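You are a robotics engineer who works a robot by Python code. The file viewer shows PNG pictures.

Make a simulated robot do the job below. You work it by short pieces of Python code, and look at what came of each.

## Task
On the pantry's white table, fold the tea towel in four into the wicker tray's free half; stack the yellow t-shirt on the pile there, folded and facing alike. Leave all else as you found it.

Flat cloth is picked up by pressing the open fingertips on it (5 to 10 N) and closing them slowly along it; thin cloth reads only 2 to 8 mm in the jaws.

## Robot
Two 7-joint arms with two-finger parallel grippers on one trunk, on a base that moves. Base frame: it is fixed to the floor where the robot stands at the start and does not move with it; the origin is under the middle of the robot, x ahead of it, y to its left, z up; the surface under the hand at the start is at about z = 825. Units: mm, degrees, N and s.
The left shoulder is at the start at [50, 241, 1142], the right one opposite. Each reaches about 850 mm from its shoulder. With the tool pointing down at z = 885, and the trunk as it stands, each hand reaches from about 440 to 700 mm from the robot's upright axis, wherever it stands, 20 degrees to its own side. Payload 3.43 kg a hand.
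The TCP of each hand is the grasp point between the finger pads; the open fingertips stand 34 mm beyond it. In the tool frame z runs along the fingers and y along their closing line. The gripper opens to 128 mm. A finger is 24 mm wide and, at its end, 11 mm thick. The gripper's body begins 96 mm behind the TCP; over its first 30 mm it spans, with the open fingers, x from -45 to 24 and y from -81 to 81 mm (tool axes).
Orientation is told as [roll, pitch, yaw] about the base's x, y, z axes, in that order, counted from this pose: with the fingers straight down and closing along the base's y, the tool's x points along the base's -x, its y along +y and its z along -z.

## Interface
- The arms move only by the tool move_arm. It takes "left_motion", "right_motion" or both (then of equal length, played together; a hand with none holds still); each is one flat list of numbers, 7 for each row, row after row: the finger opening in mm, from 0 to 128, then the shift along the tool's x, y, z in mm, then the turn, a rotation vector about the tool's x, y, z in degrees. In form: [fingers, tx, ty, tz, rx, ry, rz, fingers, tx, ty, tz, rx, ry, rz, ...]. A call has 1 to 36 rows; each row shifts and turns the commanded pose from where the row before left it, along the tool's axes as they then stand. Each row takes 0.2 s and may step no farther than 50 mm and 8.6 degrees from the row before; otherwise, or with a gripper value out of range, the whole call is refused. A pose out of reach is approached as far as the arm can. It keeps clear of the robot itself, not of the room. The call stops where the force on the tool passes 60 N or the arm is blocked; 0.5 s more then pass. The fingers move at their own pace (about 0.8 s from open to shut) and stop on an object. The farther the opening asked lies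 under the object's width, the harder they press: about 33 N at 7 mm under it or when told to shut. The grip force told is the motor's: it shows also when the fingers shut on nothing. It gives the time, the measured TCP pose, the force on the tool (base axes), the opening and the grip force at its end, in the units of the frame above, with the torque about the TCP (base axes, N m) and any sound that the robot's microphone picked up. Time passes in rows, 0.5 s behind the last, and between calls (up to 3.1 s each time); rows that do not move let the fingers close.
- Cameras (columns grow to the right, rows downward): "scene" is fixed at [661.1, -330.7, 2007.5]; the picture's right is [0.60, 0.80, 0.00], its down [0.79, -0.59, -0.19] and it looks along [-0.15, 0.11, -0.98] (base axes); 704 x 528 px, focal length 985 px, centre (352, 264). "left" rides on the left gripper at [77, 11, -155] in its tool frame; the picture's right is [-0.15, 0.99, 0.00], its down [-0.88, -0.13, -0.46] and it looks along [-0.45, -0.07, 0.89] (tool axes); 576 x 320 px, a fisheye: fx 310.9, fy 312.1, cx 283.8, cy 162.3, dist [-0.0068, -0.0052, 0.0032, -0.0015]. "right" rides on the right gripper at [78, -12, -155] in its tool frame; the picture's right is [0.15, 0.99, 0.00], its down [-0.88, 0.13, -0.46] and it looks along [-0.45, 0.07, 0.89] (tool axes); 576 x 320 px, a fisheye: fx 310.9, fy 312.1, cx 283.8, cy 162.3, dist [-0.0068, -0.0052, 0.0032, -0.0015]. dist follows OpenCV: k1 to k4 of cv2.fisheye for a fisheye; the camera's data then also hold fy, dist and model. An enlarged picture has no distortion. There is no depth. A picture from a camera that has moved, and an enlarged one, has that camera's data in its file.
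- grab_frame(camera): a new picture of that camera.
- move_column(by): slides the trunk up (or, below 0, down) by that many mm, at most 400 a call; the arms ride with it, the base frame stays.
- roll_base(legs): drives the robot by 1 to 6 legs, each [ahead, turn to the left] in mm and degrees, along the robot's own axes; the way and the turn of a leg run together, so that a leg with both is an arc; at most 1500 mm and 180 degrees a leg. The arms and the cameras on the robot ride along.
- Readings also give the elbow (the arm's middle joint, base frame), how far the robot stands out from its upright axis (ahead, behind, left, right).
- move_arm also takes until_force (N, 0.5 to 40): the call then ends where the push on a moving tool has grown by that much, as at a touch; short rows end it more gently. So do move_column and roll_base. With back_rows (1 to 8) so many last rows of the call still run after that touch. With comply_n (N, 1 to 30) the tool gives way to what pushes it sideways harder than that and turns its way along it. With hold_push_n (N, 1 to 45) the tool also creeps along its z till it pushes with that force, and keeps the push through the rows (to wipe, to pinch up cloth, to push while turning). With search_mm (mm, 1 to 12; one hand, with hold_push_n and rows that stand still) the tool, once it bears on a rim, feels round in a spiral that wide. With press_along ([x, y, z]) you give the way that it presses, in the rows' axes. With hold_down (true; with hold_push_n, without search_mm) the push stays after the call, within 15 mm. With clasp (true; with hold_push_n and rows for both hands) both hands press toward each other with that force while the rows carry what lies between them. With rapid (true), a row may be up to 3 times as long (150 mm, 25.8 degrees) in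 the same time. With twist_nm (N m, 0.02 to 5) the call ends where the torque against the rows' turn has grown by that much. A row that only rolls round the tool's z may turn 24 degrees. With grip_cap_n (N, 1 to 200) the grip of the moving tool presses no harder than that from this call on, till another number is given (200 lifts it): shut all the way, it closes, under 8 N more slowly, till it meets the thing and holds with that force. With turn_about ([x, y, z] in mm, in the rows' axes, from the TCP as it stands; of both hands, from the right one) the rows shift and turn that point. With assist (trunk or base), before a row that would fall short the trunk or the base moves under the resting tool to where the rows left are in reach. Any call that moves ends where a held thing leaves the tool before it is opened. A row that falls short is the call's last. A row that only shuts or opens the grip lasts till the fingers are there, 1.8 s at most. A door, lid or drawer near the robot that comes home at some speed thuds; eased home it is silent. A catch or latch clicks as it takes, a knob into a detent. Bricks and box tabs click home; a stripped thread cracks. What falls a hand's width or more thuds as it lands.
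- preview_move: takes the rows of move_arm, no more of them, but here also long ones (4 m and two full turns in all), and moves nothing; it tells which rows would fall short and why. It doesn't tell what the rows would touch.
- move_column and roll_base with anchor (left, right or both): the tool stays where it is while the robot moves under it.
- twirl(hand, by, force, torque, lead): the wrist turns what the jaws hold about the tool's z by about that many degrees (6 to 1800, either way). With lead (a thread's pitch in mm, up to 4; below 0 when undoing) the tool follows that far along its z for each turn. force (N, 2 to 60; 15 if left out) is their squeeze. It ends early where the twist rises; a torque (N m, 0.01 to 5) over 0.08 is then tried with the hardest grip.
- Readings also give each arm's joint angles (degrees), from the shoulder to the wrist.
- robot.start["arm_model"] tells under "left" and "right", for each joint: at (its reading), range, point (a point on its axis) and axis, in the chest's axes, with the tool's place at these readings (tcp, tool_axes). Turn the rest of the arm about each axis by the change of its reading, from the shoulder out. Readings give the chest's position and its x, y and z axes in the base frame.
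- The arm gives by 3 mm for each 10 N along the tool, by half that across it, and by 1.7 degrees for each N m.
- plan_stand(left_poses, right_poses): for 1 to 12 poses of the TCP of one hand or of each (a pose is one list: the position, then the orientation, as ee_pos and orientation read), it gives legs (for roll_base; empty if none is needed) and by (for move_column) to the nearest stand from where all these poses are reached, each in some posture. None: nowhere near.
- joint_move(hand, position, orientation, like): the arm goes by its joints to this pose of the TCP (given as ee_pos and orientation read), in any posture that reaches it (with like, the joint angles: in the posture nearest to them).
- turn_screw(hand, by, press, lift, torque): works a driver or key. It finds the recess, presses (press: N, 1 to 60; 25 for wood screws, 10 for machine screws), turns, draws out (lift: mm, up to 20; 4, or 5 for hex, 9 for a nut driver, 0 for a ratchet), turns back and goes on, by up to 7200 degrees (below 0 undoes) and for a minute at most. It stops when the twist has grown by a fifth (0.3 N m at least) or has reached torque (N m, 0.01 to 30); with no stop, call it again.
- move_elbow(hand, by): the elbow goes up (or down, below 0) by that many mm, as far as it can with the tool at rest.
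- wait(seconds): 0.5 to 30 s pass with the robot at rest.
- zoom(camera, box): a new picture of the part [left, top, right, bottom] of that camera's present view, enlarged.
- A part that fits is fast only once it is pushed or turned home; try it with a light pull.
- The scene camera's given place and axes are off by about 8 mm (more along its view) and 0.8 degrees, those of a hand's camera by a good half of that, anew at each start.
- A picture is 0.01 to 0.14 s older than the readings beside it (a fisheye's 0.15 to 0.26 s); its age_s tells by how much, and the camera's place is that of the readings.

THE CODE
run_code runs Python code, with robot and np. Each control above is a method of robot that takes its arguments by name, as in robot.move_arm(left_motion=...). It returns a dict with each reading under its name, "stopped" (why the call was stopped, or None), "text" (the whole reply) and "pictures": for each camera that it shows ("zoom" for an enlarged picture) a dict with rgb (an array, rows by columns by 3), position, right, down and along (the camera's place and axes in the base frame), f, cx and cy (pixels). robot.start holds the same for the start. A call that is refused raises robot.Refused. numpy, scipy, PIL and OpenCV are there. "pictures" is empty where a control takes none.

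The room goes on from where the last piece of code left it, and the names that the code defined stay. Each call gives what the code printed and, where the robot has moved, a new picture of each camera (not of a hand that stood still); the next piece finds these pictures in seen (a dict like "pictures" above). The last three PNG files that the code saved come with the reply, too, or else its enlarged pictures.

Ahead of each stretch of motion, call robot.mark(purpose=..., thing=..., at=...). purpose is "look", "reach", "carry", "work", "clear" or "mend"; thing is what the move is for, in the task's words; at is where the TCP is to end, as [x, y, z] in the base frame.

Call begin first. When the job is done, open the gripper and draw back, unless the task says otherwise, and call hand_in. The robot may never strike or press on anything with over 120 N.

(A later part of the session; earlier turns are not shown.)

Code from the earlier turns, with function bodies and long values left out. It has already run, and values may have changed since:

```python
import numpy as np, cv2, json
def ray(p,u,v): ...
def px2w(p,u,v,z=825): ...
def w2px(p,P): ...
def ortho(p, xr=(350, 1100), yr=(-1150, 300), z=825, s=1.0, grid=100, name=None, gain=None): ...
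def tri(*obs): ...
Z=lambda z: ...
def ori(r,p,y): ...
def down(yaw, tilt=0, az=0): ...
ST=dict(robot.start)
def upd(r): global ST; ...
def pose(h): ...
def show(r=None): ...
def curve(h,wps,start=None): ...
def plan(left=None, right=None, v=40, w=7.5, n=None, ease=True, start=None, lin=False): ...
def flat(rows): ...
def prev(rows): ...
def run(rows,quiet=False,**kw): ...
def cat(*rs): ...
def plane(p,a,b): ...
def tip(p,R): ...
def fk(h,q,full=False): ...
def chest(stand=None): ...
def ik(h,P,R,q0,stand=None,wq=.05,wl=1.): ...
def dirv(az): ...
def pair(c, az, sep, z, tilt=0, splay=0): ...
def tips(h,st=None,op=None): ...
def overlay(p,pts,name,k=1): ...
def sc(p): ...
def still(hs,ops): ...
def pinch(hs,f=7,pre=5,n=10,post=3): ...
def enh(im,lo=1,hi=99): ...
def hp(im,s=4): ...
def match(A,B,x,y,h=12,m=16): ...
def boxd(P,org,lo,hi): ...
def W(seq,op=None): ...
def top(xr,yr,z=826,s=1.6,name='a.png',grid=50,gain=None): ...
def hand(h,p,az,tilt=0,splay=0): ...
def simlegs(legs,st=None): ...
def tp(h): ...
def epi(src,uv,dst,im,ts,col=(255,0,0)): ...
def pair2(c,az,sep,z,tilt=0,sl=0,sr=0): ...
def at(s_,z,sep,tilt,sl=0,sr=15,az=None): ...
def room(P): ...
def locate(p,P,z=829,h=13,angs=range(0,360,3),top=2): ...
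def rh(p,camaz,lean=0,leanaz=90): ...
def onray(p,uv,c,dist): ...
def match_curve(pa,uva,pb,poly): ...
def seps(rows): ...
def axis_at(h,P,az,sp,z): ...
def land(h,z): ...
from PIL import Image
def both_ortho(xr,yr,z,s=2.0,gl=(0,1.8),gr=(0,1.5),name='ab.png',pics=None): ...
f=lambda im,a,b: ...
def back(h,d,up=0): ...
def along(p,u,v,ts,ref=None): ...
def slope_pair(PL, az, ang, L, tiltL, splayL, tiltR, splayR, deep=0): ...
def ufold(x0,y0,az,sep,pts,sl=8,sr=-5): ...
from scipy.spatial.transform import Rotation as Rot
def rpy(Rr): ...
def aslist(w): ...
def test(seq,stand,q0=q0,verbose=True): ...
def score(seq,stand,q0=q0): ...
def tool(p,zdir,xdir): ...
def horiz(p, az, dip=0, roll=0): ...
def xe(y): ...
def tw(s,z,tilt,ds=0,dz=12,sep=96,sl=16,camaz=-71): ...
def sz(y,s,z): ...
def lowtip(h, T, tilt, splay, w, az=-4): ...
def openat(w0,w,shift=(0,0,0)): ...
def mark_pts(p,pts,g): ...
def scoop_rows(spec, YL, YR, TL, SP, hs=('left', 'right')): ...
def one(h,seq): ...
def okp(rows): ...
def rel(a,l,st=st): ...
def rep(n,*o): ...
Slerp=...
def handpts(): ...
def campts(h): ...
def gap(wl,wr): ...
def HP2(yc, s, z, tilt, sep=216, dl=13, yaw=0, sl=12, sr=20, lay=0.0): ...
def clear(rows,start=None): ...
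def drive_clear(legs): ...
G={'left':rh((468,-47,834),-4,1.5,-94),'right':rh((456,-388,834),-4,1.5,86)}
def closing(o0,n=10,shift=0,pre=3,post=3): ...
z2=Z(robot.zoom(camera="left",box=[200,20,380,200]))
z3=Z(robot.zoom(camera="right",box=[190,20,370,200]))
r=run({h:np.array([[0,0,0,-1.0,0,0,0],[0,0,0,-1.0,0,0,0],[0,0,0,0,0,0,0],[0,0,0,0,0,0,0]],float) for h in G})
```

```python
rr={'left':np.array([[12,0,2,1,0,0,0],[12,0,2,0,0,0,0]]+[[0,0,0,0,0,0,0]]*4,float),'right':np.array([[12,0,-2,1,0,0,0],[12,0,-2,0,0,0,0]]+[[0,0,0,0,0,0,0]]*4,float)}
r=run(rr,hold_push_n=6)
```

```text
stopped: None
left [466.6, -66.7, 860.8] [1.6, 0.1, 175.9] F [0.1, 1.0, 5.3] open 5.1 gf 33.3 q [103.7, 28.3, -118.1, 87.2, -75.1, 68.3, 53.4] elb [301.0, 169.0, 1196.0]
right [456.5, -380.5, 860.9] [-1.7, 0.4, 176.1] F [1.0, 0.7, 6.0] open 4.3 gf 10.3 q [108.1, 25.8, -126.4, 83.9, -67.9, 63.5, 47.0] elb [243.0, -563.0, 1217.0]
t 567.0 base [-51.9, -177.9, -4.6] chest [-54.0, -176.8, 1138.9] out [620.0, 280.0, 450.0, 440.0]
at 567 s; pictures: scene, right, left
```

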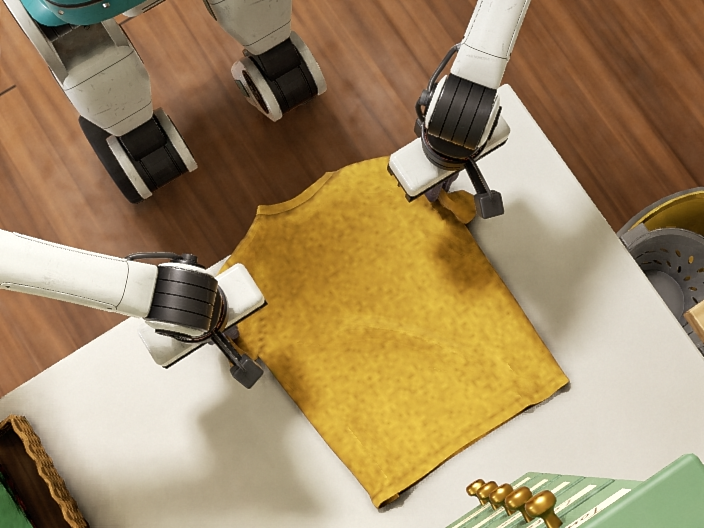

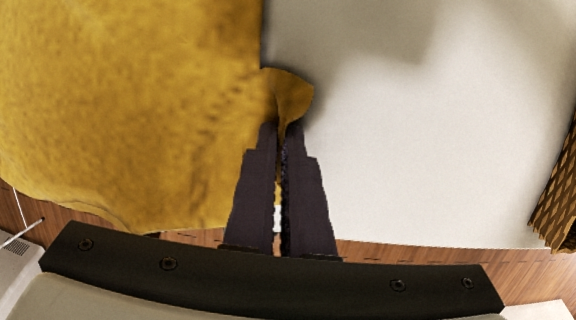

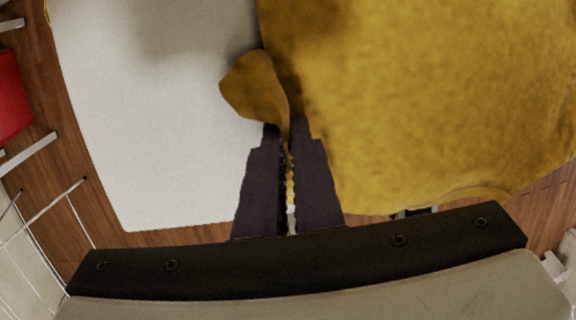

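```python
TL,TR=tp('left'),tp('right'); print(TL,TR)
L1=TL+[-8,-2,12]; R1=TR+[-8,2,12]; L2=TL+[-23,-3,20]; R2=TR+[-22,4,16]
yf=-130
def arc(x,yf,rad,ang,sgn,z0=830):
    a=np.radians(ang); return np.array([x,yf+sgn*rad*np.cos(a),z0+rad*np.sin(a)])
Ls=[rh(L1,-4,1.5,-94),rh(L2,-4,1.5,-94),rh(arc(444,yf,62,50,1),-4,0,86),rh(arc(444,yf,60,90,1),-4,6,86),rh(arc(444,yf,58,130,1),-4,14,86),rh(arc(443,yf,58,158,1),-4,20,86)]
Rs=[rh(R1,-4,1.5,86),rh(R2,-4,4,86),rh(R2,-4,10,86),rh(R2,-4,16,86),rh(R2,-4,22,86),rh(R2,-4,27,86)]
for a,b in zip(Ls,Rs): print(gap(a,b))
rows=plan(left=[(*w,0) for w in Ls],right=[(*w,0) for w in Rs],v=14,w=5)
if okp(rows):
    robot.mark(purpose="work",thing="yellow t-shirt",at=[float(v) for v in Ls[-1][0]])
    r=run(rows)
```

```text
[466.59129114 -67.65114725 826.81330785] [ 456.80531273 -379.50982066  826.91579295]
(153, array([-45.,  81., -96.]), array([-45., -81., -96.]))
(156, array([-45.,  81., -96.]), array([-45., -81., -96.]))
(149, array([-45.,  81., -96.]), array([-45., -81., -96.]))
(112, array([-10.,  81., -96.]), array([-10., -81., -96.]))
(67, array([ -10.,   81., -126.]), array([-10., -81., -96.]))
(40, array([  24.,   81., -150.]), array([ 24., -81., -96.]))
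PREVIEW 16 every row is in reach
stopped: None
left [441.9, -195.1, 879.7] [-20.1, -0.1, 176.0] F [-2.7, 0.4, -1.0] open 5.1 gf 33.3 q [102.8, -7.3, -118.9, 63.6, -72.4, 87.9, 65.0] elb [310.0, -21.0, 1197.0]
right [432.7, -390.8, 869.5] [-26.6, 0.0, 175.9] F [1.3, 0.2, 3.0] open 4.3 gf 10.0 q [101.6, 46.2, -117.5, 90.6, -57.4, 55.5, 29.4] elb [185.0, -650.0, 1175.0]
t 571.2 base [-51.9, -177.9, -4.6] chest [-53.2, -176.9, 1138.8] out [600.0, 280.0, 300.0, 520.0]
at 571 s; pictures: scene, right, left
```

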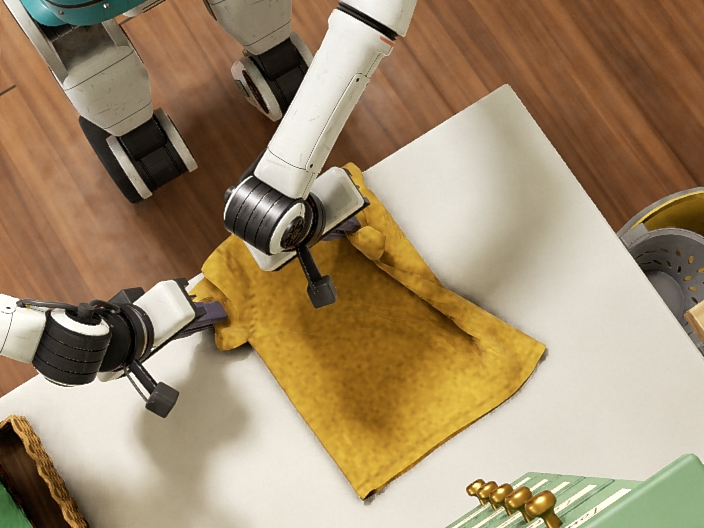

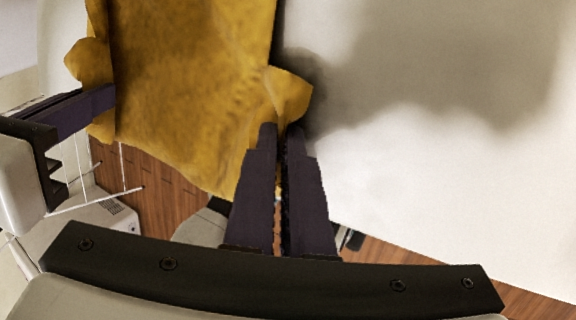

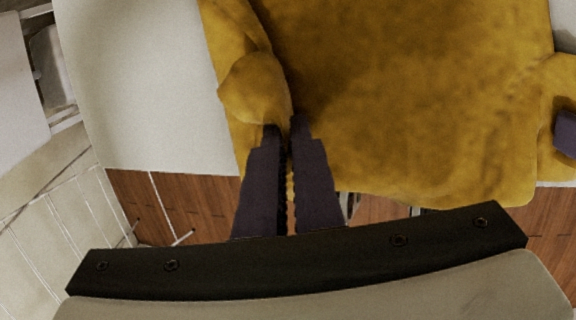

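```python
S=seen
zp=top((320,780),(-450,50),z=835,s=1.8,name='a.png')
a=ortho(S['left'],(330,560),(-380,-90),z=838,s=2.6,grid=20,gain=(0,1.35),name='z3.png')
z2=Z(robot.zoom(camera="left",box=[170,0,390,220]))
z3=Z(robot.zoom(camera="right",box=[40,0,240,200]))
Image.fromarray(np.hstack([f(z2["rgb"],0,1.35),f(z3["rgb"],0,1.2)])).save("z2.png")
```

```text
at 571 s; pictures: a.png, z3.png, z2.png
```

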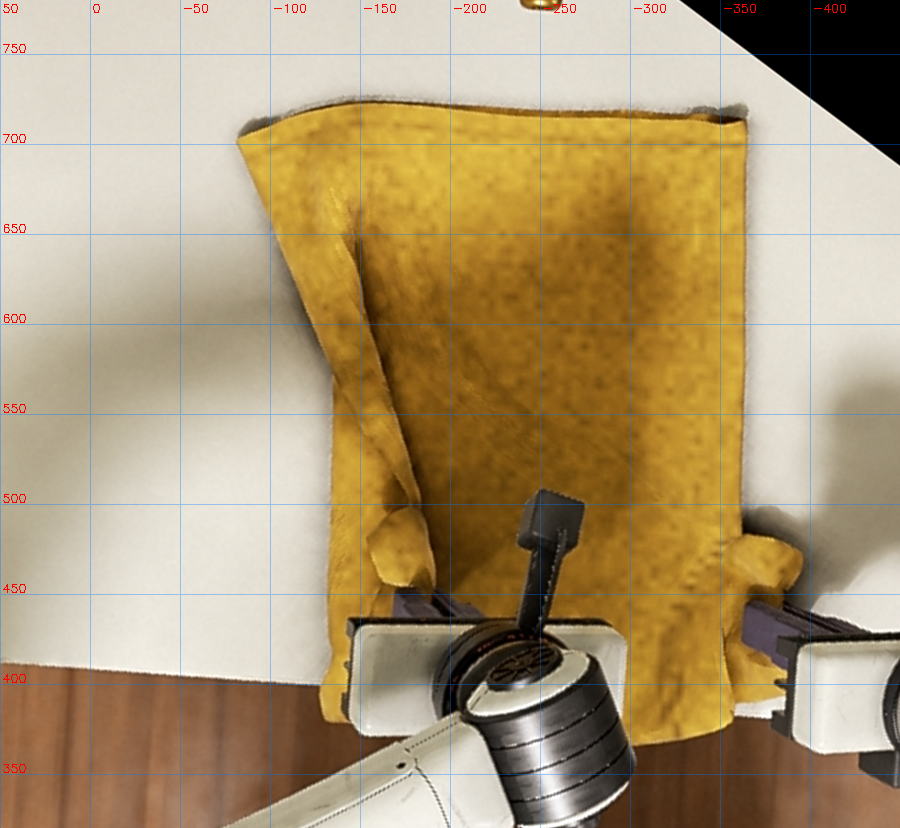

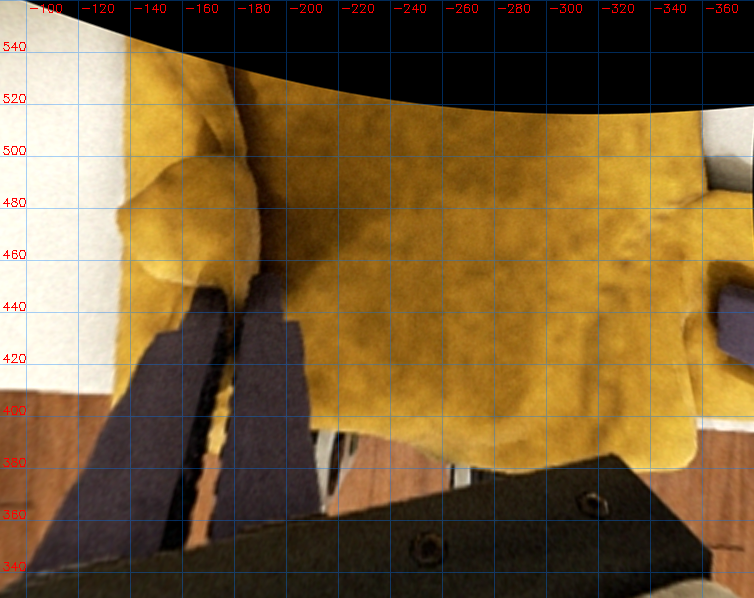

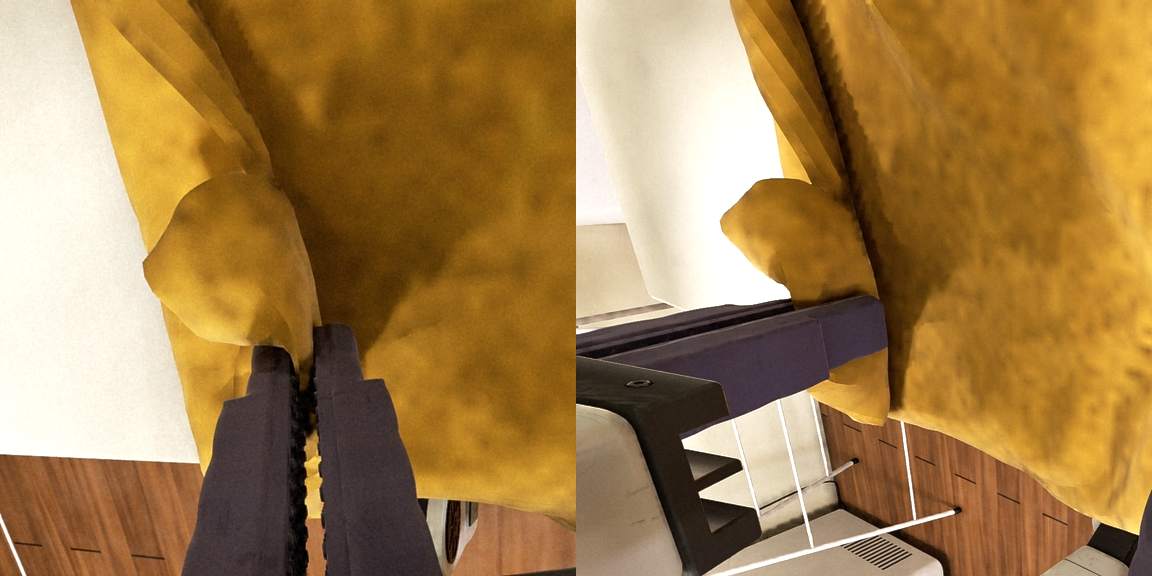

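```python
def outer(x,y,z,w,lean,sgn,camaz=-4):
    # pose whose OUTER finger's inner tip point is (x,y,z); sgn=+1 left side; lean>0: fingers point outward
    P,Rr=rh((x,y,z),camaz,lean,camaz+90*sgn); c=Rr.apply([0,1,0]); c=c if c[1]*sgn<0 else -c
    return (P+c*w/2,Rr)
Ls=[(*outer(442,-193,849,5,18,1),0),(*outer(442,-195,850,14,16,1),24),(*outer(442,-198,852,26,13,1),30),(*outer(442,-208,854,30,9,1),30),(*outer(441,-222,856,30,4,1),30),(*outer(440,-236,858,30,-1,1),30),(*outer(439,-248,863,30,-6,1),30),(*outer(439,-252,876,30,-10,1),30),(*outer(441,-246,898,30,-12,1),30)]
pr_=pose('right')
for w in Ls: print(gap(w[:2],pr_)[0],end=' ')
a=one('left',Ls)
Lup=rh((520,-110,935),-4,12,-40)
b=plan(left=[(*rh((455,-215,925),-4,12,-90),34),(*Lup,50)],start={'left':Ls[-1][:2]},v=40,ease=False)['left']
rows={'left':np.vstack([a,b])}
if okp(rows):
    robot.mark(purpose="work",thing="yellow t-shirt",at=[float(v) for v in Ls[-1][0]])
    r=run(rows)
```

```text
33 33 36 34 37 32 33 48 68 PREVIEW 14 every row is in reach
stopped: None
left [514.5, -105.1, 968.2] [7.0, 9.6, 176.8] F [-0.6, 0.6, -0.9] open 49.9 gf 0.1 q [110.5, 27.0, -110.1, 82.7, -73.9, 71.0, 52.8] elb [294.0, 162.0, 1232.0]
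right [432.7, -391.0, 869.4] [-26.6, 0.0, 175.9] F [1.2, 0.3, 3.0] open 4.3 gf 9.8 q [101.5, 46.3, -117.5, 90.6, -57.4, 55.5, 29.4] elb [185.0, -650.0, 1176.0]
t 574.7 base [-51.9, -177.9, -4.6] chest [-53.1, -177.0, 1139.2] out [630.0, 280.0, 440.0, 520.0]
at 575 s; pictures: scene, left
```

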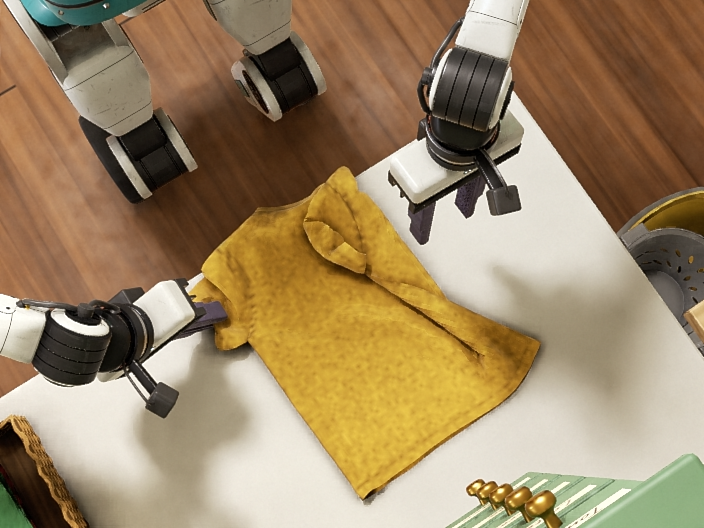

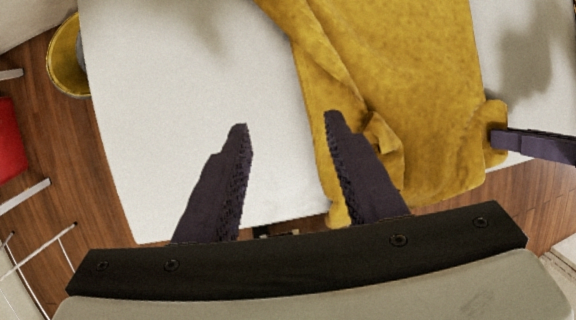

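```python
S=seen
zp=top((320,760),(-430,-50),z=835,s=2.2,name='a.png')
z1=Z(robot.zoom(camera="scene",box=[260,150,440,285])); Image.fromarray(z1["rgb"]).save("z1.png")
```

```text
at 575 s; pictures: a.png, z1.png
```

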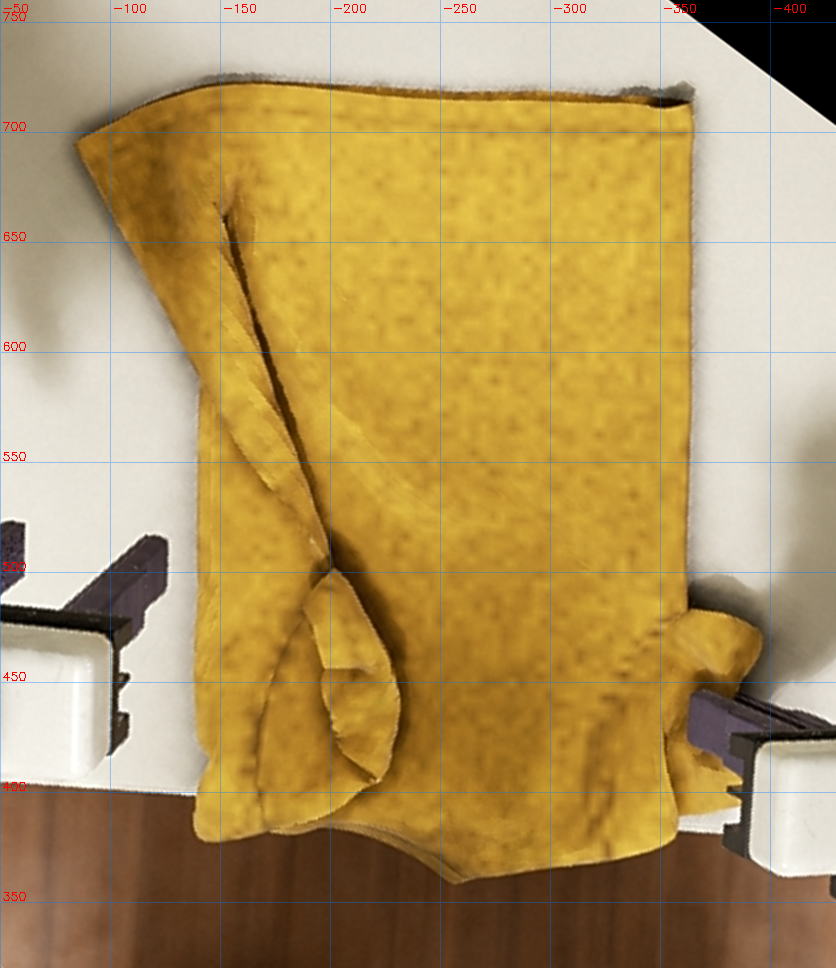

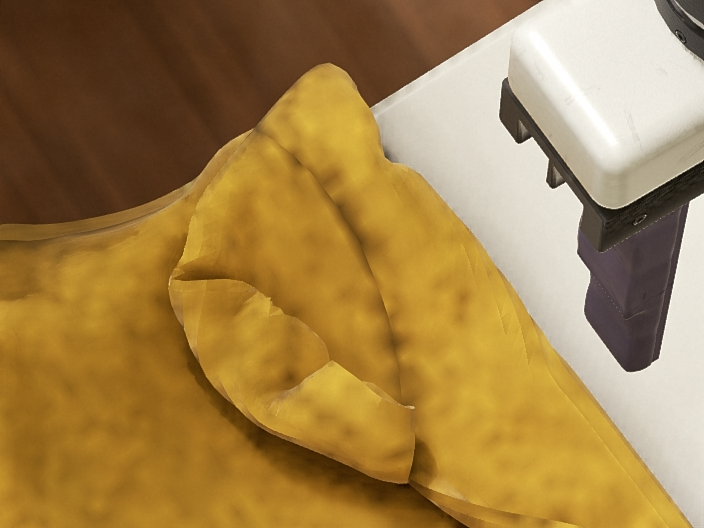

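```python
yf=-304
Rs=[rh(arc(433,yf,79,35,-1),-4,18,86),rh(arc(433,yf,80,65,-1),-4,5,86),rh(arc(433,yf,80,95,-1),-4,9,-94),rh(arc(433,yf,80,125,-1),-4,22,-94),rh(arc(433,yf,80,150,-1),-4,31,-94),rh((433,-226,852),-4,36,-94)]
Lh=rh((672,-88,890),8,30,0)
pl_=pose('left')
def mixp(a,b,t): return (a[0]*(1-t)+b[0]*t,Slerp([0,1],Rot.concatenate([a[1],b[1]]))(t))
Ls=[mixp(pl_,Lh,t) for t in (.25,.55,.85,1,1,1)]
q=ST['right_joint angles']
for a,b in zip(Ls,Rs):
    q,e,el,wr=ik('right',*b,q); print(gap(a,b)[0],q,e,el,wr)
print(ik('left',*Lh,ST['left_joint angles']))
rows=plan(left=[(*w,50) for w in Ls],right=[(*w,0) for w in Rs],v=22,w=6.5); clear(rows); okp(rows)
```

```text
165 [ 110.   41. -120.   93.  -61.   61.   40.] 0.0 [ 197. -628. 1213.] [ 427. -452. 1132.]
110 [ 116.   27. -121.   90.  -63.   69.   52.] 0.0 [ 227. -566. 1254.] [ 431. -361. 1171.]
73 [ 117.    9. -122.   81.  -63.   78.   59.] 0.0 [ 255. -477. 1268.] [ 436. -255. 1176.]
13 [ 111.   -8. -122.   66.  -65.   89.   63.] 0.1 [ 270. -386. 1240.] [ 440. -157. 1146.]
4 [ 102.  -19. -123.   51.  -71.   98.   62.] 0.1 [ 269. -326. 1189.] [ 443.  -96. 1101.]
16 [  89.  -23. -108.   39.  -95.  110.   59.] 0.9 [ 266. -305. 1127.] [ 443.  -69. 1071.]
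(array([ 103.,   16., -118.,   63.,  -93.,   55.,   64.]), 0.0, array([ 318.,  105., 1196.]), array([ 537.,  -88., 1124.]))
CLEAR {'left': (91, 8, 'body low', 975), 'right': (183, 3, 'body low', 910)}
PREVIEW 13 right hand would fall short: row 12, 13 (row 12: the arm would meet the robot's body; short by 9.0 mm and 2.0 degrees; no clear posture reaches the last pose from here; it does with the base 100.0 mm ahead and 0.0 to the left; it does with the tool turned by [10.0, -9.0, 6.0] degrees about the base axes; with assist the robot looks for a place from which the rows are in reach)
at 575 s; pictures: scene
```

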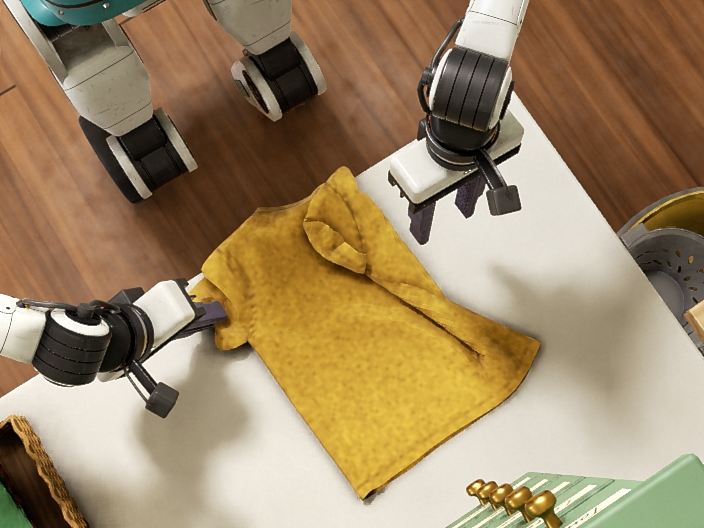

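```python
Rs=[rh(arc(433,yf,79,35,-1),-4,18,86),rh(arc(433,yf,80,65,-1),-4,7,86),rh(arc(433,yf,80,95,-1),-4,5,-94),rh(arc(433,yf,80,125,-1),-4,15,-94),rh(arc(433,yf,80,150,-1),-4,22,-94),rh((433,-226,852),-4,26,-94)]
Lh=rh((650,-20,915),6,30,-25)
Ls=[mixp(pl_,Lh,t) for t in (.25,.55,.85,1,1,1)]
q=ST['right_joint angles']
for a,b in zip(Ls,Rs):
    q,e,el,wr=ik('right',*b,q); print(gap(a,b)[0],q,e,el,wr)
print(ik('left',*Lh,ST['left_joint angles']))
rows=plan(left=[(*w,50) for w in Ls],right=[(*w,0) for w in Rs],v=22,w=6.5); clear(rows)
if okp(rows):
    robot.mark(purpose="work",thing="yellow t-shirt",at=[float(v) for v in Rs[-1][0]])
    r=run(rows)
    S=dict(S); zp=top((320,760),(-430,-50),z=835,s=2.2,name='a.png')
```

```text
190 [ 110.   41. -120.   93.  -61.   61.   40.] 0.0 [ 197. -628. 1213.] [ 427. -452. 1132.]
163 [ 116.   29. -121.   91.  -62.   68.   51.] 0.0 [ 224. -574. 1251.] [ 431. -371. 1170.]
133 [ 117.   13. -122.   84.  -62.   75.   58.] 0.0 [ 251. -494. 1268.] [ 435. -274. 1179.]
96 [ 114.   -2. -123.   72.  -62.   82.   62.] 0.0 [ 266. -414. 1255.] [ 438. -188. 1156.]
63 [ 107.  -12. -122.   62.  -67.   89.   64.] 0.1 [ 274. -365. 1216.] [ 440. -134. 1120.]
39 [ 101.  -16. -120.   54.  -73.   94.   64.] 0.1 [ 275. -342. 1183.] [ 441. -108. 1095.]
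(array([ 104.,   36., -112.,   74.,  -84.,   51.,   48.]), 0.0, array([ 284.,  207., 1195.]), array([ 528.,   37., 1149.]))
CLEAR {'left': (88, 8, 'body low', 987), 'right': (184, 3, 'body low', 932)}
PREVIEW 13 every row is in reach
stopped: None
left [635.5, -13.1, 944.9] [16.4, 25.1, -170.4] F [-0.9, 0.3, -3.5] open 49.9 gf 0.1 q [103.0, 36.0, -110.5, 72.8, -84.2, 52.4, 47.6] elb [285.0, 206.0, 1191.0]
right [433.4, -211.1, 883.2] [25.8, -0.4, 176.0] F [1.1, 0.8, 2.3] open 4.3 gf 9.8 q [101.3, -16.3, -120.8, 54.1, -71.5, 93.5, 63.2] elb [274.0, -341.0, 1187.0]
t 577.8 base [-51.9, -177.9, -4.6] chest [-53.2, -177.0, 1139.4] out [700.0, 280.0, 480.0, 300.0]
at 578 s; pictures: scene, right, left, a.png
```

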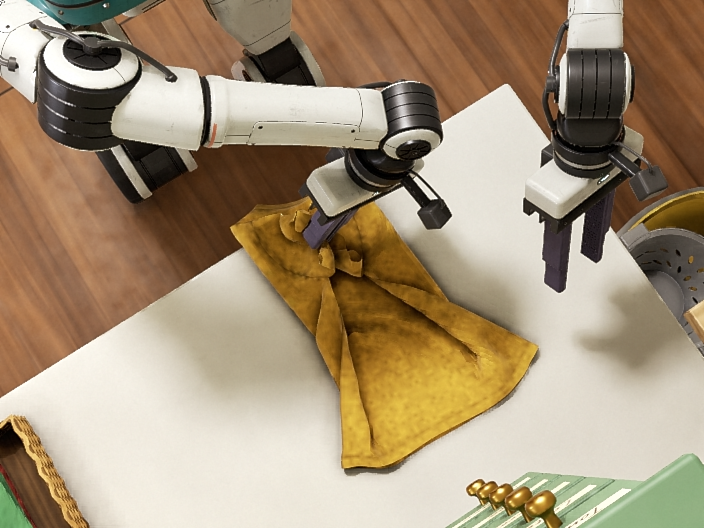

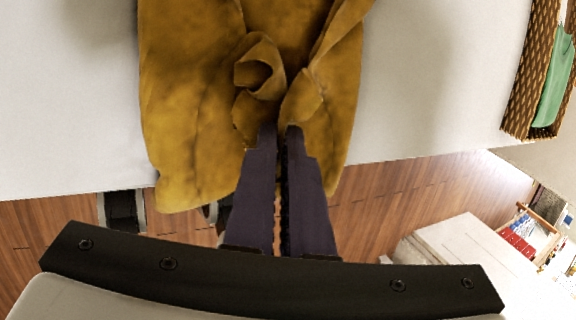

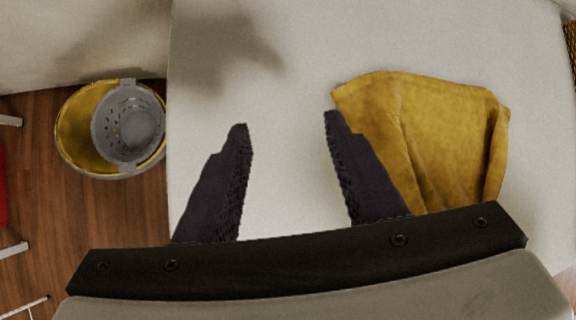

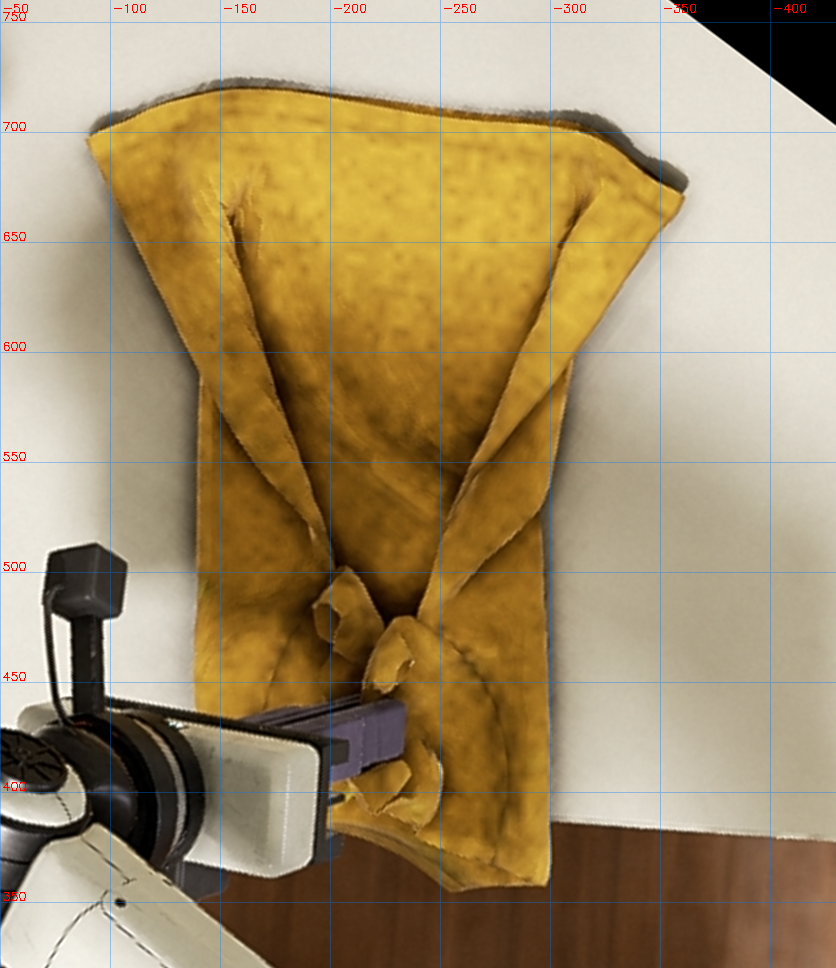

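```python
Rs=[(*outer(433,-230,856,5,22,-1),20),(*outer(433,-230,857,12,17,-1),22),(*outer(433,-227,858,22,11,-1),22),(*outer(433,-217,858,22,5,-1),22),(*outer(433,-205,860,22,0,-1),22),(*outer(433,-196,868,22,-4,-1),22),(*outer(434,-196,884,22,-6,-1),22)]
a=one('right',Rs)
RH=rh((655,-345,880),-22,32,-8); LH=rh((680,-102,880),14,32,0)
print(ik('right',*RH,ST['right_joint angles']),ik('left',*LH,ST['left_joint angles']),gap(LH,RH))
b=plan(right=[(*rh((470,-250,925),-8,12,30),30),(*rh((580,-330,915),-16,25,5),40),(*RH,44)],left=[(*pose('left'),50),(*mixp(pose('left'),LH,.4),48),(*LH,44)],start={'right':Rs[-1][:2]},v=40)
rows={'right':np.vstack([a,b['right']]),'left':np.vstack([still(['left'],[50]*len(a))['left'],b['left']])}
clear(rows)
if okp(rows):
    robot.mark(purpose="work",thing="yellow t-shirt",at=[float(v) for v in Rs[-1][0]])
    r=run({h:x[:7] for h,x in rows.items()},quiet=True)
    robot.mark(purpose="reach",thing="hem corners of the yellow t-shirt",at=[float(v) for v in RH[0]])
    r=run({h:x[7:] for h,x in rows.items()})
    zp=top((320,760),(-430,-50),z=832,s=2.2,name='a.png')
```

```text
(array([ 103.,   11., -123.,   61.,  -92.,   51.,   74.]), 0.1, array([ 276., -486., 1198.]), array([ 513., -325., 1109.])) (array([ 100.,   14., -117.,   61.,  -97.,   54.,   72.]), 0.1, array([ 321.,   94., 1183.]), array([ 537., -102., 1109.])) (50, array([ -45.,   81., -150.]), array([ -45.,  -81., -150.]))
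CLEAR {'right': (78, 15, 'body low', 945), 'left': (87, 0, 'body low', 957)}
PREVIEW 16 every row is in reach
stopped: None
left [660.9, -102.2, 908.5] [8.8, 31.1, -163.6] F [-2.5, 0.2, -3.6] open 44.9 gf 0.1 q [100.8, 14.0, -118.2, 61.4, -96.3, 53.3, 73.1] elb [321.0, 94.0, 1186.0]
right [637.8, -342.0, 909.5] [-8.6, 31.0, 155.5] F [2.0, 0.3, 2.0] open 43.7 gf 0.0 q [101.4, 11.6, -119.2, 61.1, -95.0, 53.3, 74.0] elb [276.0, -490.0, 1190.0]
t 582.2 base [-51.9, -177.9, -4.6] chest [-53.4, -177.0, 1138.7] out [740.0, 280.0, 370.0, 360.0]
at 582 s; pictures: scene, right, left, a.png
```

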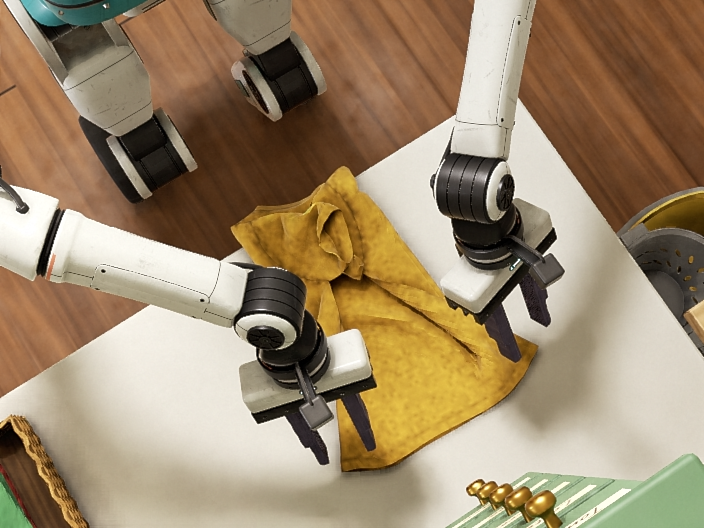

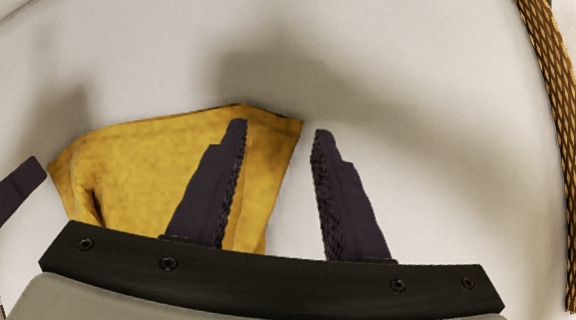

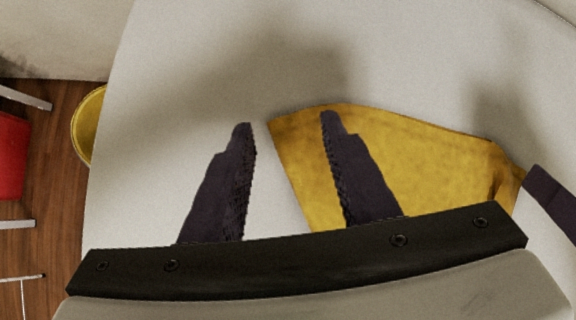

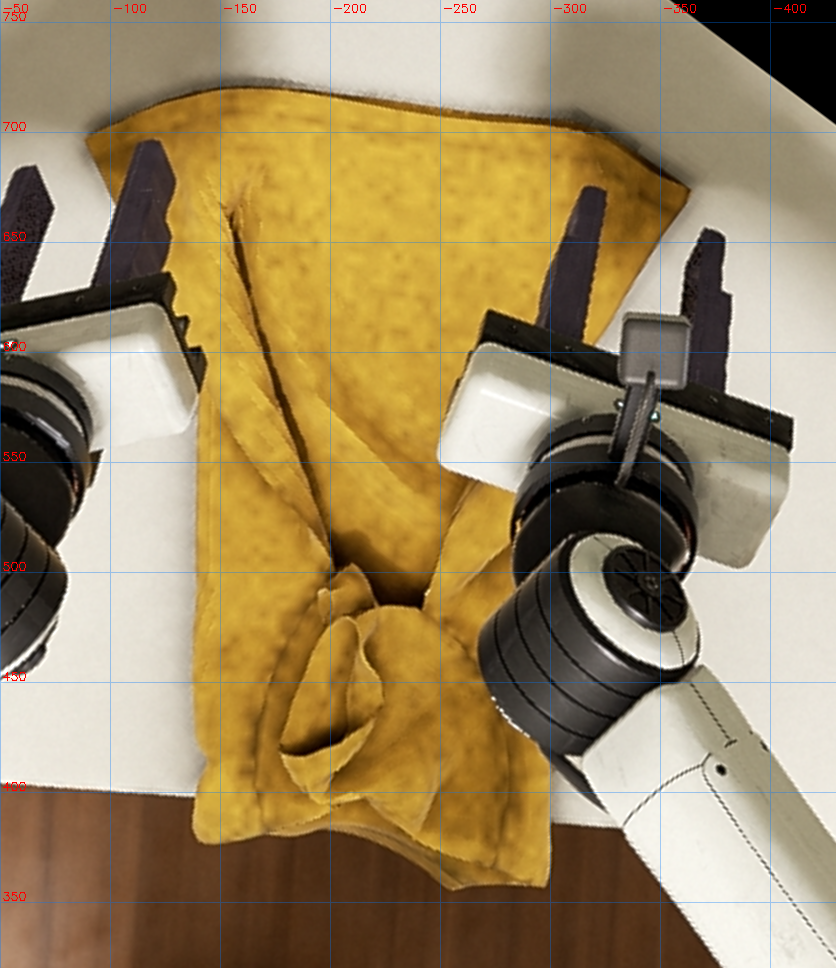

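```python
S=seen
z2=Z(robot.zoom(camera="left",box=[220,80,380,240]))
z3=Z(robot.zoom(camera="right",box=[200,80,360,240]))
Image.fromarray(np.hstack([f(z2["rgb"],0,1.35),f(z3["rgb"],0,1.3)])).save("z2.png")
ps=sc(S['scene'])
print(tri((ps,538,347),(S['left'],267,121)),tri((ps,342,470),(S['right'],303,121)))
print(tri((ps,538,347),(S['right'],48,166)),tri((ps,342,470),(S['left'],528,172)))
a=ortho(S['left'],(620,760),(-200,-50),z=830,s=4,grid=20,gain=(0,1.35)); b=ortho(S['right'],(620,760),(-400,-250),z=830,s=4,grid=20,gain=(0,1.3))
Image.fromarray(np.hstack([a,b])).save("z3.png")
```

```text
(array([697.8, -90.2, 839.8]), [1.3, 1.3]) (array([ 671.5, -362.3,  844. ]), [0.5, 0.5])
(array([697.8, -89.3, 830.4]), [0.7, 0.7]) (array([ 675.2, -362.4,  841.6]), [3.8, 3.8])
at 582 s; pictures: z2.png, z3.png
```

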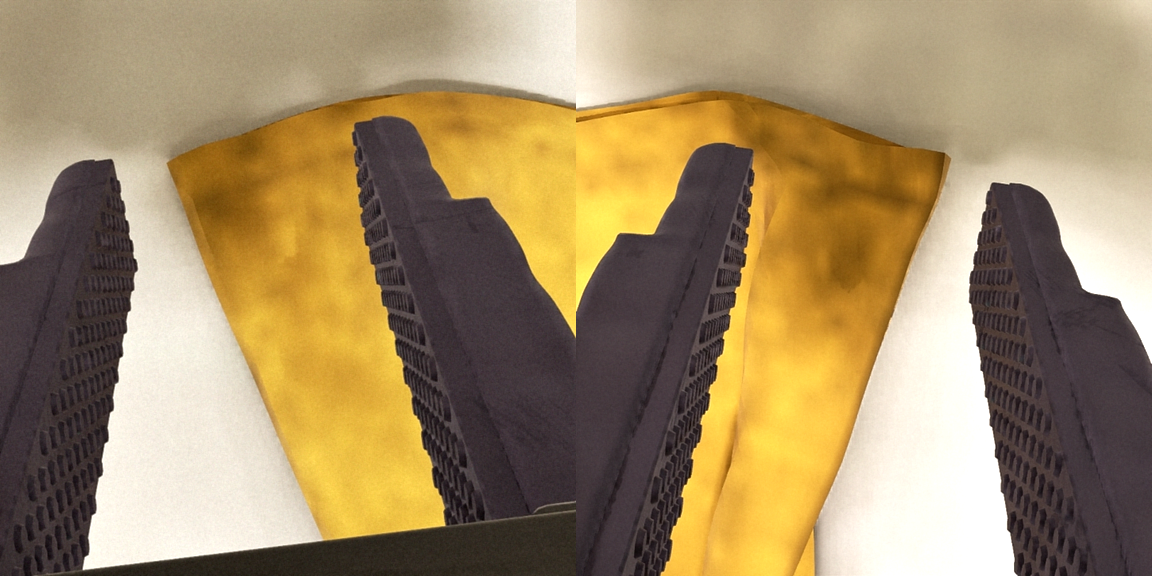

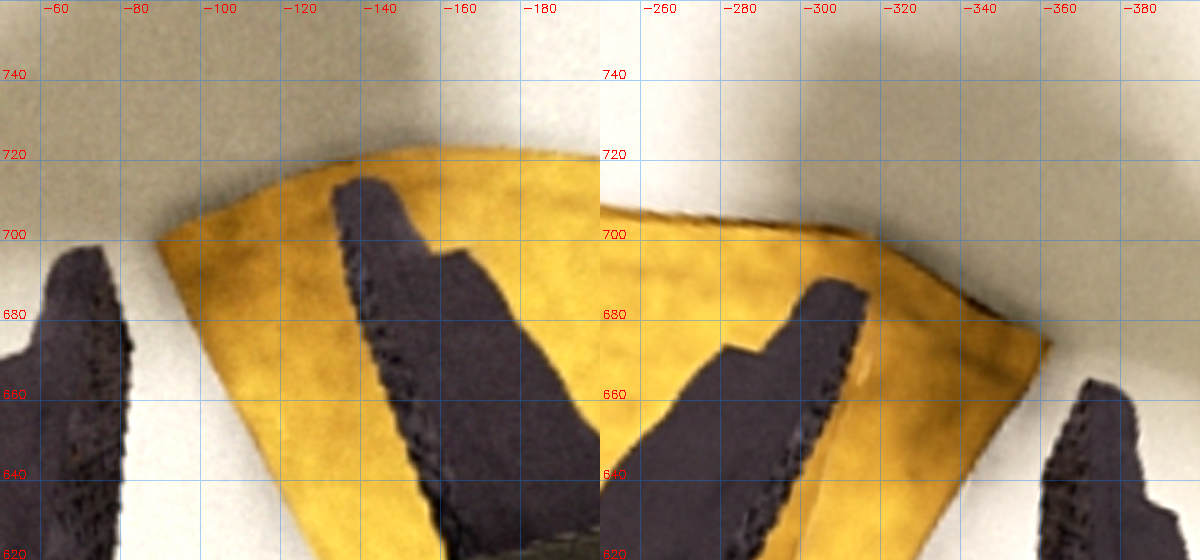

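```python
def rt(p,az,tilt,roll=0):
    # camera forward; fingers tilted forward along az; roll>0: fingers point toward the left of az
    Rr=Rot.from_rotvec(dirv(az)*np.radians(roll))*down(az+180,tilt,az)
    return (tip(p,Rr),Rr)
G={'left':rt((686,-107,838),8,30,-2),'right':rt((663,-344,838),-16,30,2)}
print(gap(G['left'],G['right']),G['left'][1].apply([0,0,1]),G['right'][1].apply([0,0,1]),[ik(h,*G[h],ST[h+'_joint angles']) for h in G])
print([G[h][1].inv().apply([0,0,-1]) for h in G])
rows=plan(**{h:[(*G[h],46)] for h in G},v=18); clear(rows)
def closing(o0,n=6,shift=0,pre=3,post=4):
    rr=[[o0,0,0,0,0,0,0]]*pre+[[o0+(14-o0)*(i+1)/n,0,shift/n,0,0,0,0] for i in range(n)]+[[0,0,0,0,0,0,0]]*post
    return np.array(rr,float)
if okp(rows):
    robot.mark(purpose="reach",thing="hem corners of the yellow t-shirt",at=[float(v) for v in G['left'][0]])
    r=run(rows)
    print(tips('left')[:,2].min(),tips('right')[:,2].min())
```

```text
(35, array([ -45.,   81., -150.]), array([ -45.,  -81., -150.])) [ 0.49934038  0.03965684 -0.86549784] [ 0.48896167 -0.10876565 -0.86549784] [(array([  95.,    8., -118.,   51.,  -95.,   54.,   63.]), 0.0, array([ 326.,   62., 1156.]), array([ 551., -118., 1072.])), (array([  96.,    7., -120.,   51.,  -94.,   53.,   64.]), 0.0, array([ 285., -463., 1159.]), array([ 531., -315., 1072.]))]
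[array([-0.49969541, -0.0348995 ,  0.86549784]), array([-0.49969541,  0.0348995 ,  0.86549784])]
CLEAR {'left': (104, 0, 'body low', 925), 'right': (78, 0, 'body low', 925)}
PREVIEW 4 every row is in reach
stopped: None
left [669.6, -107.9, 867.4] [2.2, 30.0, -171.1] F [-3.4, 0.0, -4.3] open 44.9 gf 0.0 q [94.9, 8.2, -118.3, 50.6, -94.8, 53.9, 63.0] elb [326.0, 62.0, 1156.0]
right [646.2, -340.0, 867.7] [-2.4, 30.3, 163.1] F [1.5, -0.2, 1.9] open 46.4 gf 0.1 q [95.7, 6.8, -119.7, 51.9, -94.3, 53.1, 64.6] elb [285.0, -465.0, 1160.0]
t 583.6 base [-51.9, -177.9, -4.6] chest [-53.2, -176.9, 1138.7] out [750.0, 280.0, 340.0, 340.0]
830.8648004395767 831.0794598533297
at 584 s; pictures: scene, right, left
```

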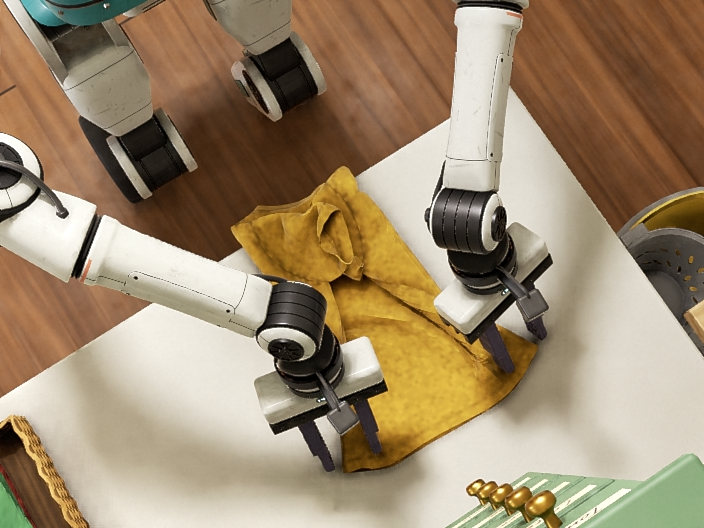

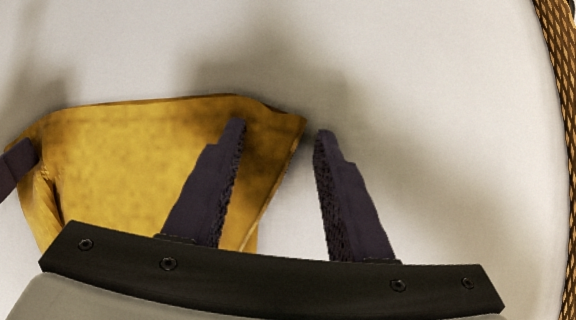

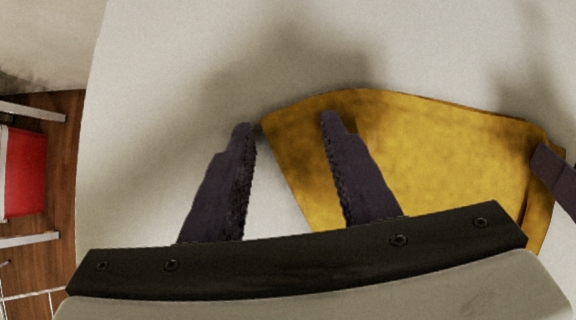

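```python
rr={'left':closing(45,shift=6,pre=5),'right':closing(46,shift=-6,pre=5)}
for h in rr: rr[h][0,1:4]=np.array([-.5,0,.866])*3
try:
    r=run(rr,hold_push_n=7,press_along=[-0.5,0,0.866])
except robot.Refused as e:
    print('refused',e); r=run(rr,hold_push_n=7)
print(tips('left')[:,2].min(),tips('right')[:,2].min())
z2=Z(robot.zoom(camera="left",box=[210,70,370,230]))
z3=Z(robot.zoom(camera="right",box=[200,70,360,230]))
Image.fromarray(np.hstack([f(z2["rgb"],0,1.35),f(z3["rgb"],0,1.3)])).save("z2.png")
```

```text
stopped: None
left [671.2, -116.1, 862.0] [2.9, 30.5, -170.7] F [-3.1, -1.4, 8.2] open 5.5 gf 6.9 q [93.6, 6.9, -118.1, 48.7, -95.3, 52.9, 63.3] elb [326.0, 55.0, 1149.0]
right [647.8, -334.7, 863.0] [-2.6, 30.2, 162.6] F [1.7, 0.4, 6.5] open 4.3 gf 6.5 q [94.4, 5.4, -119.3, 49.4, -94.1, 53.2, 64.2] elb [286.0, -457.0, 1153.0]
t 591.8 base [-51.9, -177.9, -4.6] chest [-54.8, -177.0, 1138.7] out [750.0, 280.0, 340.0, 330.0]
826.0522702754276 827.093107482384
at 592 s; pictures: scene, right, left, z2.png
```

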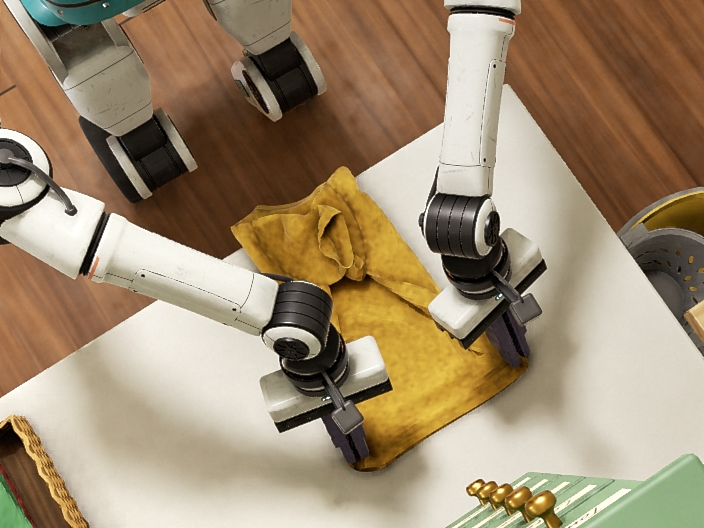

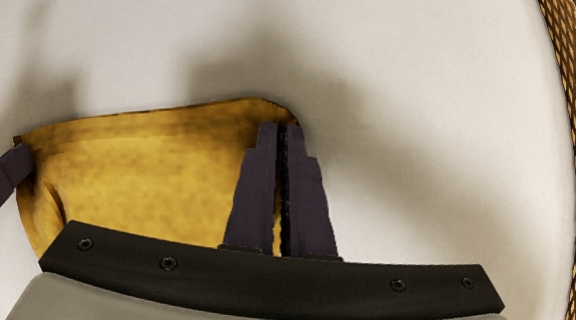

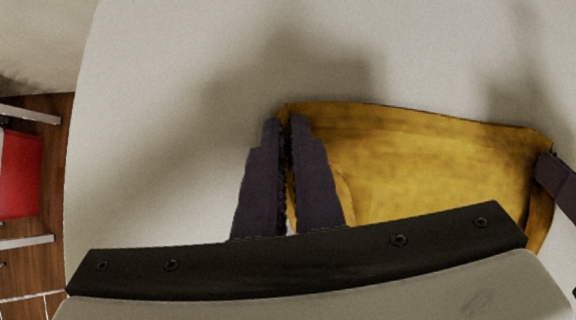

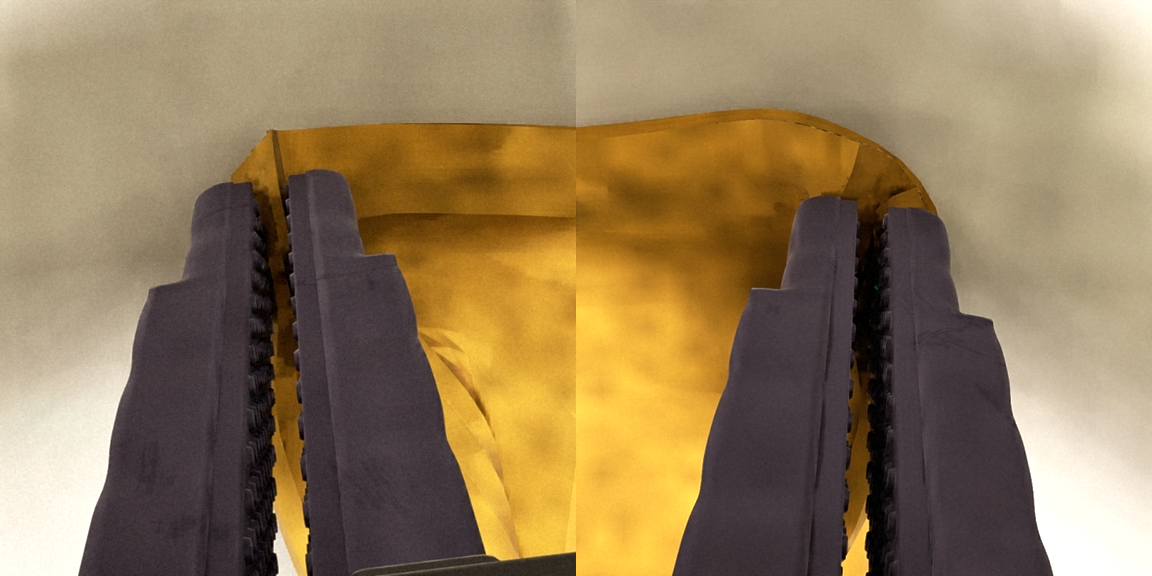

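```python
TL,TR=tp('left'),tp('right'); print(TL,TR)
Ls=[rt(TL+[0,0,5],8,30,-2),rt(TL+[4,-2,20],4,33,-8)]
Rs=[rt(TR+[0,0,5],-16,30,2),rt(TR+[6,2,20],-10,33,8)]
print(gap(Ls[-1],Rs[-1]))
rows=plan(left=[(*w,0) for w in Ls],right=[(*w,0) for w in Rs],v=8,w=4)
if okp(rows):
    robot.mark(purpose="work",thing="yellow t-shirt",at=[float(v) for v in Ls[-1][0]])
    r=run(rows,grip_cap_n=200)
```

```text
[ 688.48565832 -115.01243628  832.74212548] [ 664.56448793 -338.33736897  833.64490689]
(59, array([-45.,  81., -96.]), array([-45., -81., -96.]))
PREVIEW 5 every row is in reach
stopped: None
left [673.1, -112.7, 873.1] [8.9, 32.2, -171.0] F [-2.1, -0.1, -3.2] open 3.1 gf 32.9 q [95.4, 13.2, -117.1, 56.8, -97.1, 47.0, 64.2] elb [324.0, 89.0, 1158.0]
right [651.6, -336.1, 878.4] [-9.0, 32.5, 165.1] F [1.9, -1.1, 1.5] open 4.3 gf 6.0 q [96.4, 12.3, -117.8, 57.9, -95.8, 45.9, 62.5] elb [279.0, -494.0, 1164.0]
t 593.2 base [-51.9, -177.9, -4.6] chest [-53.2, -176.8, 1138.7] out [750.0, 280.0, 370.0, 360.0]
at 594 s; pictures: scene, right, left
```

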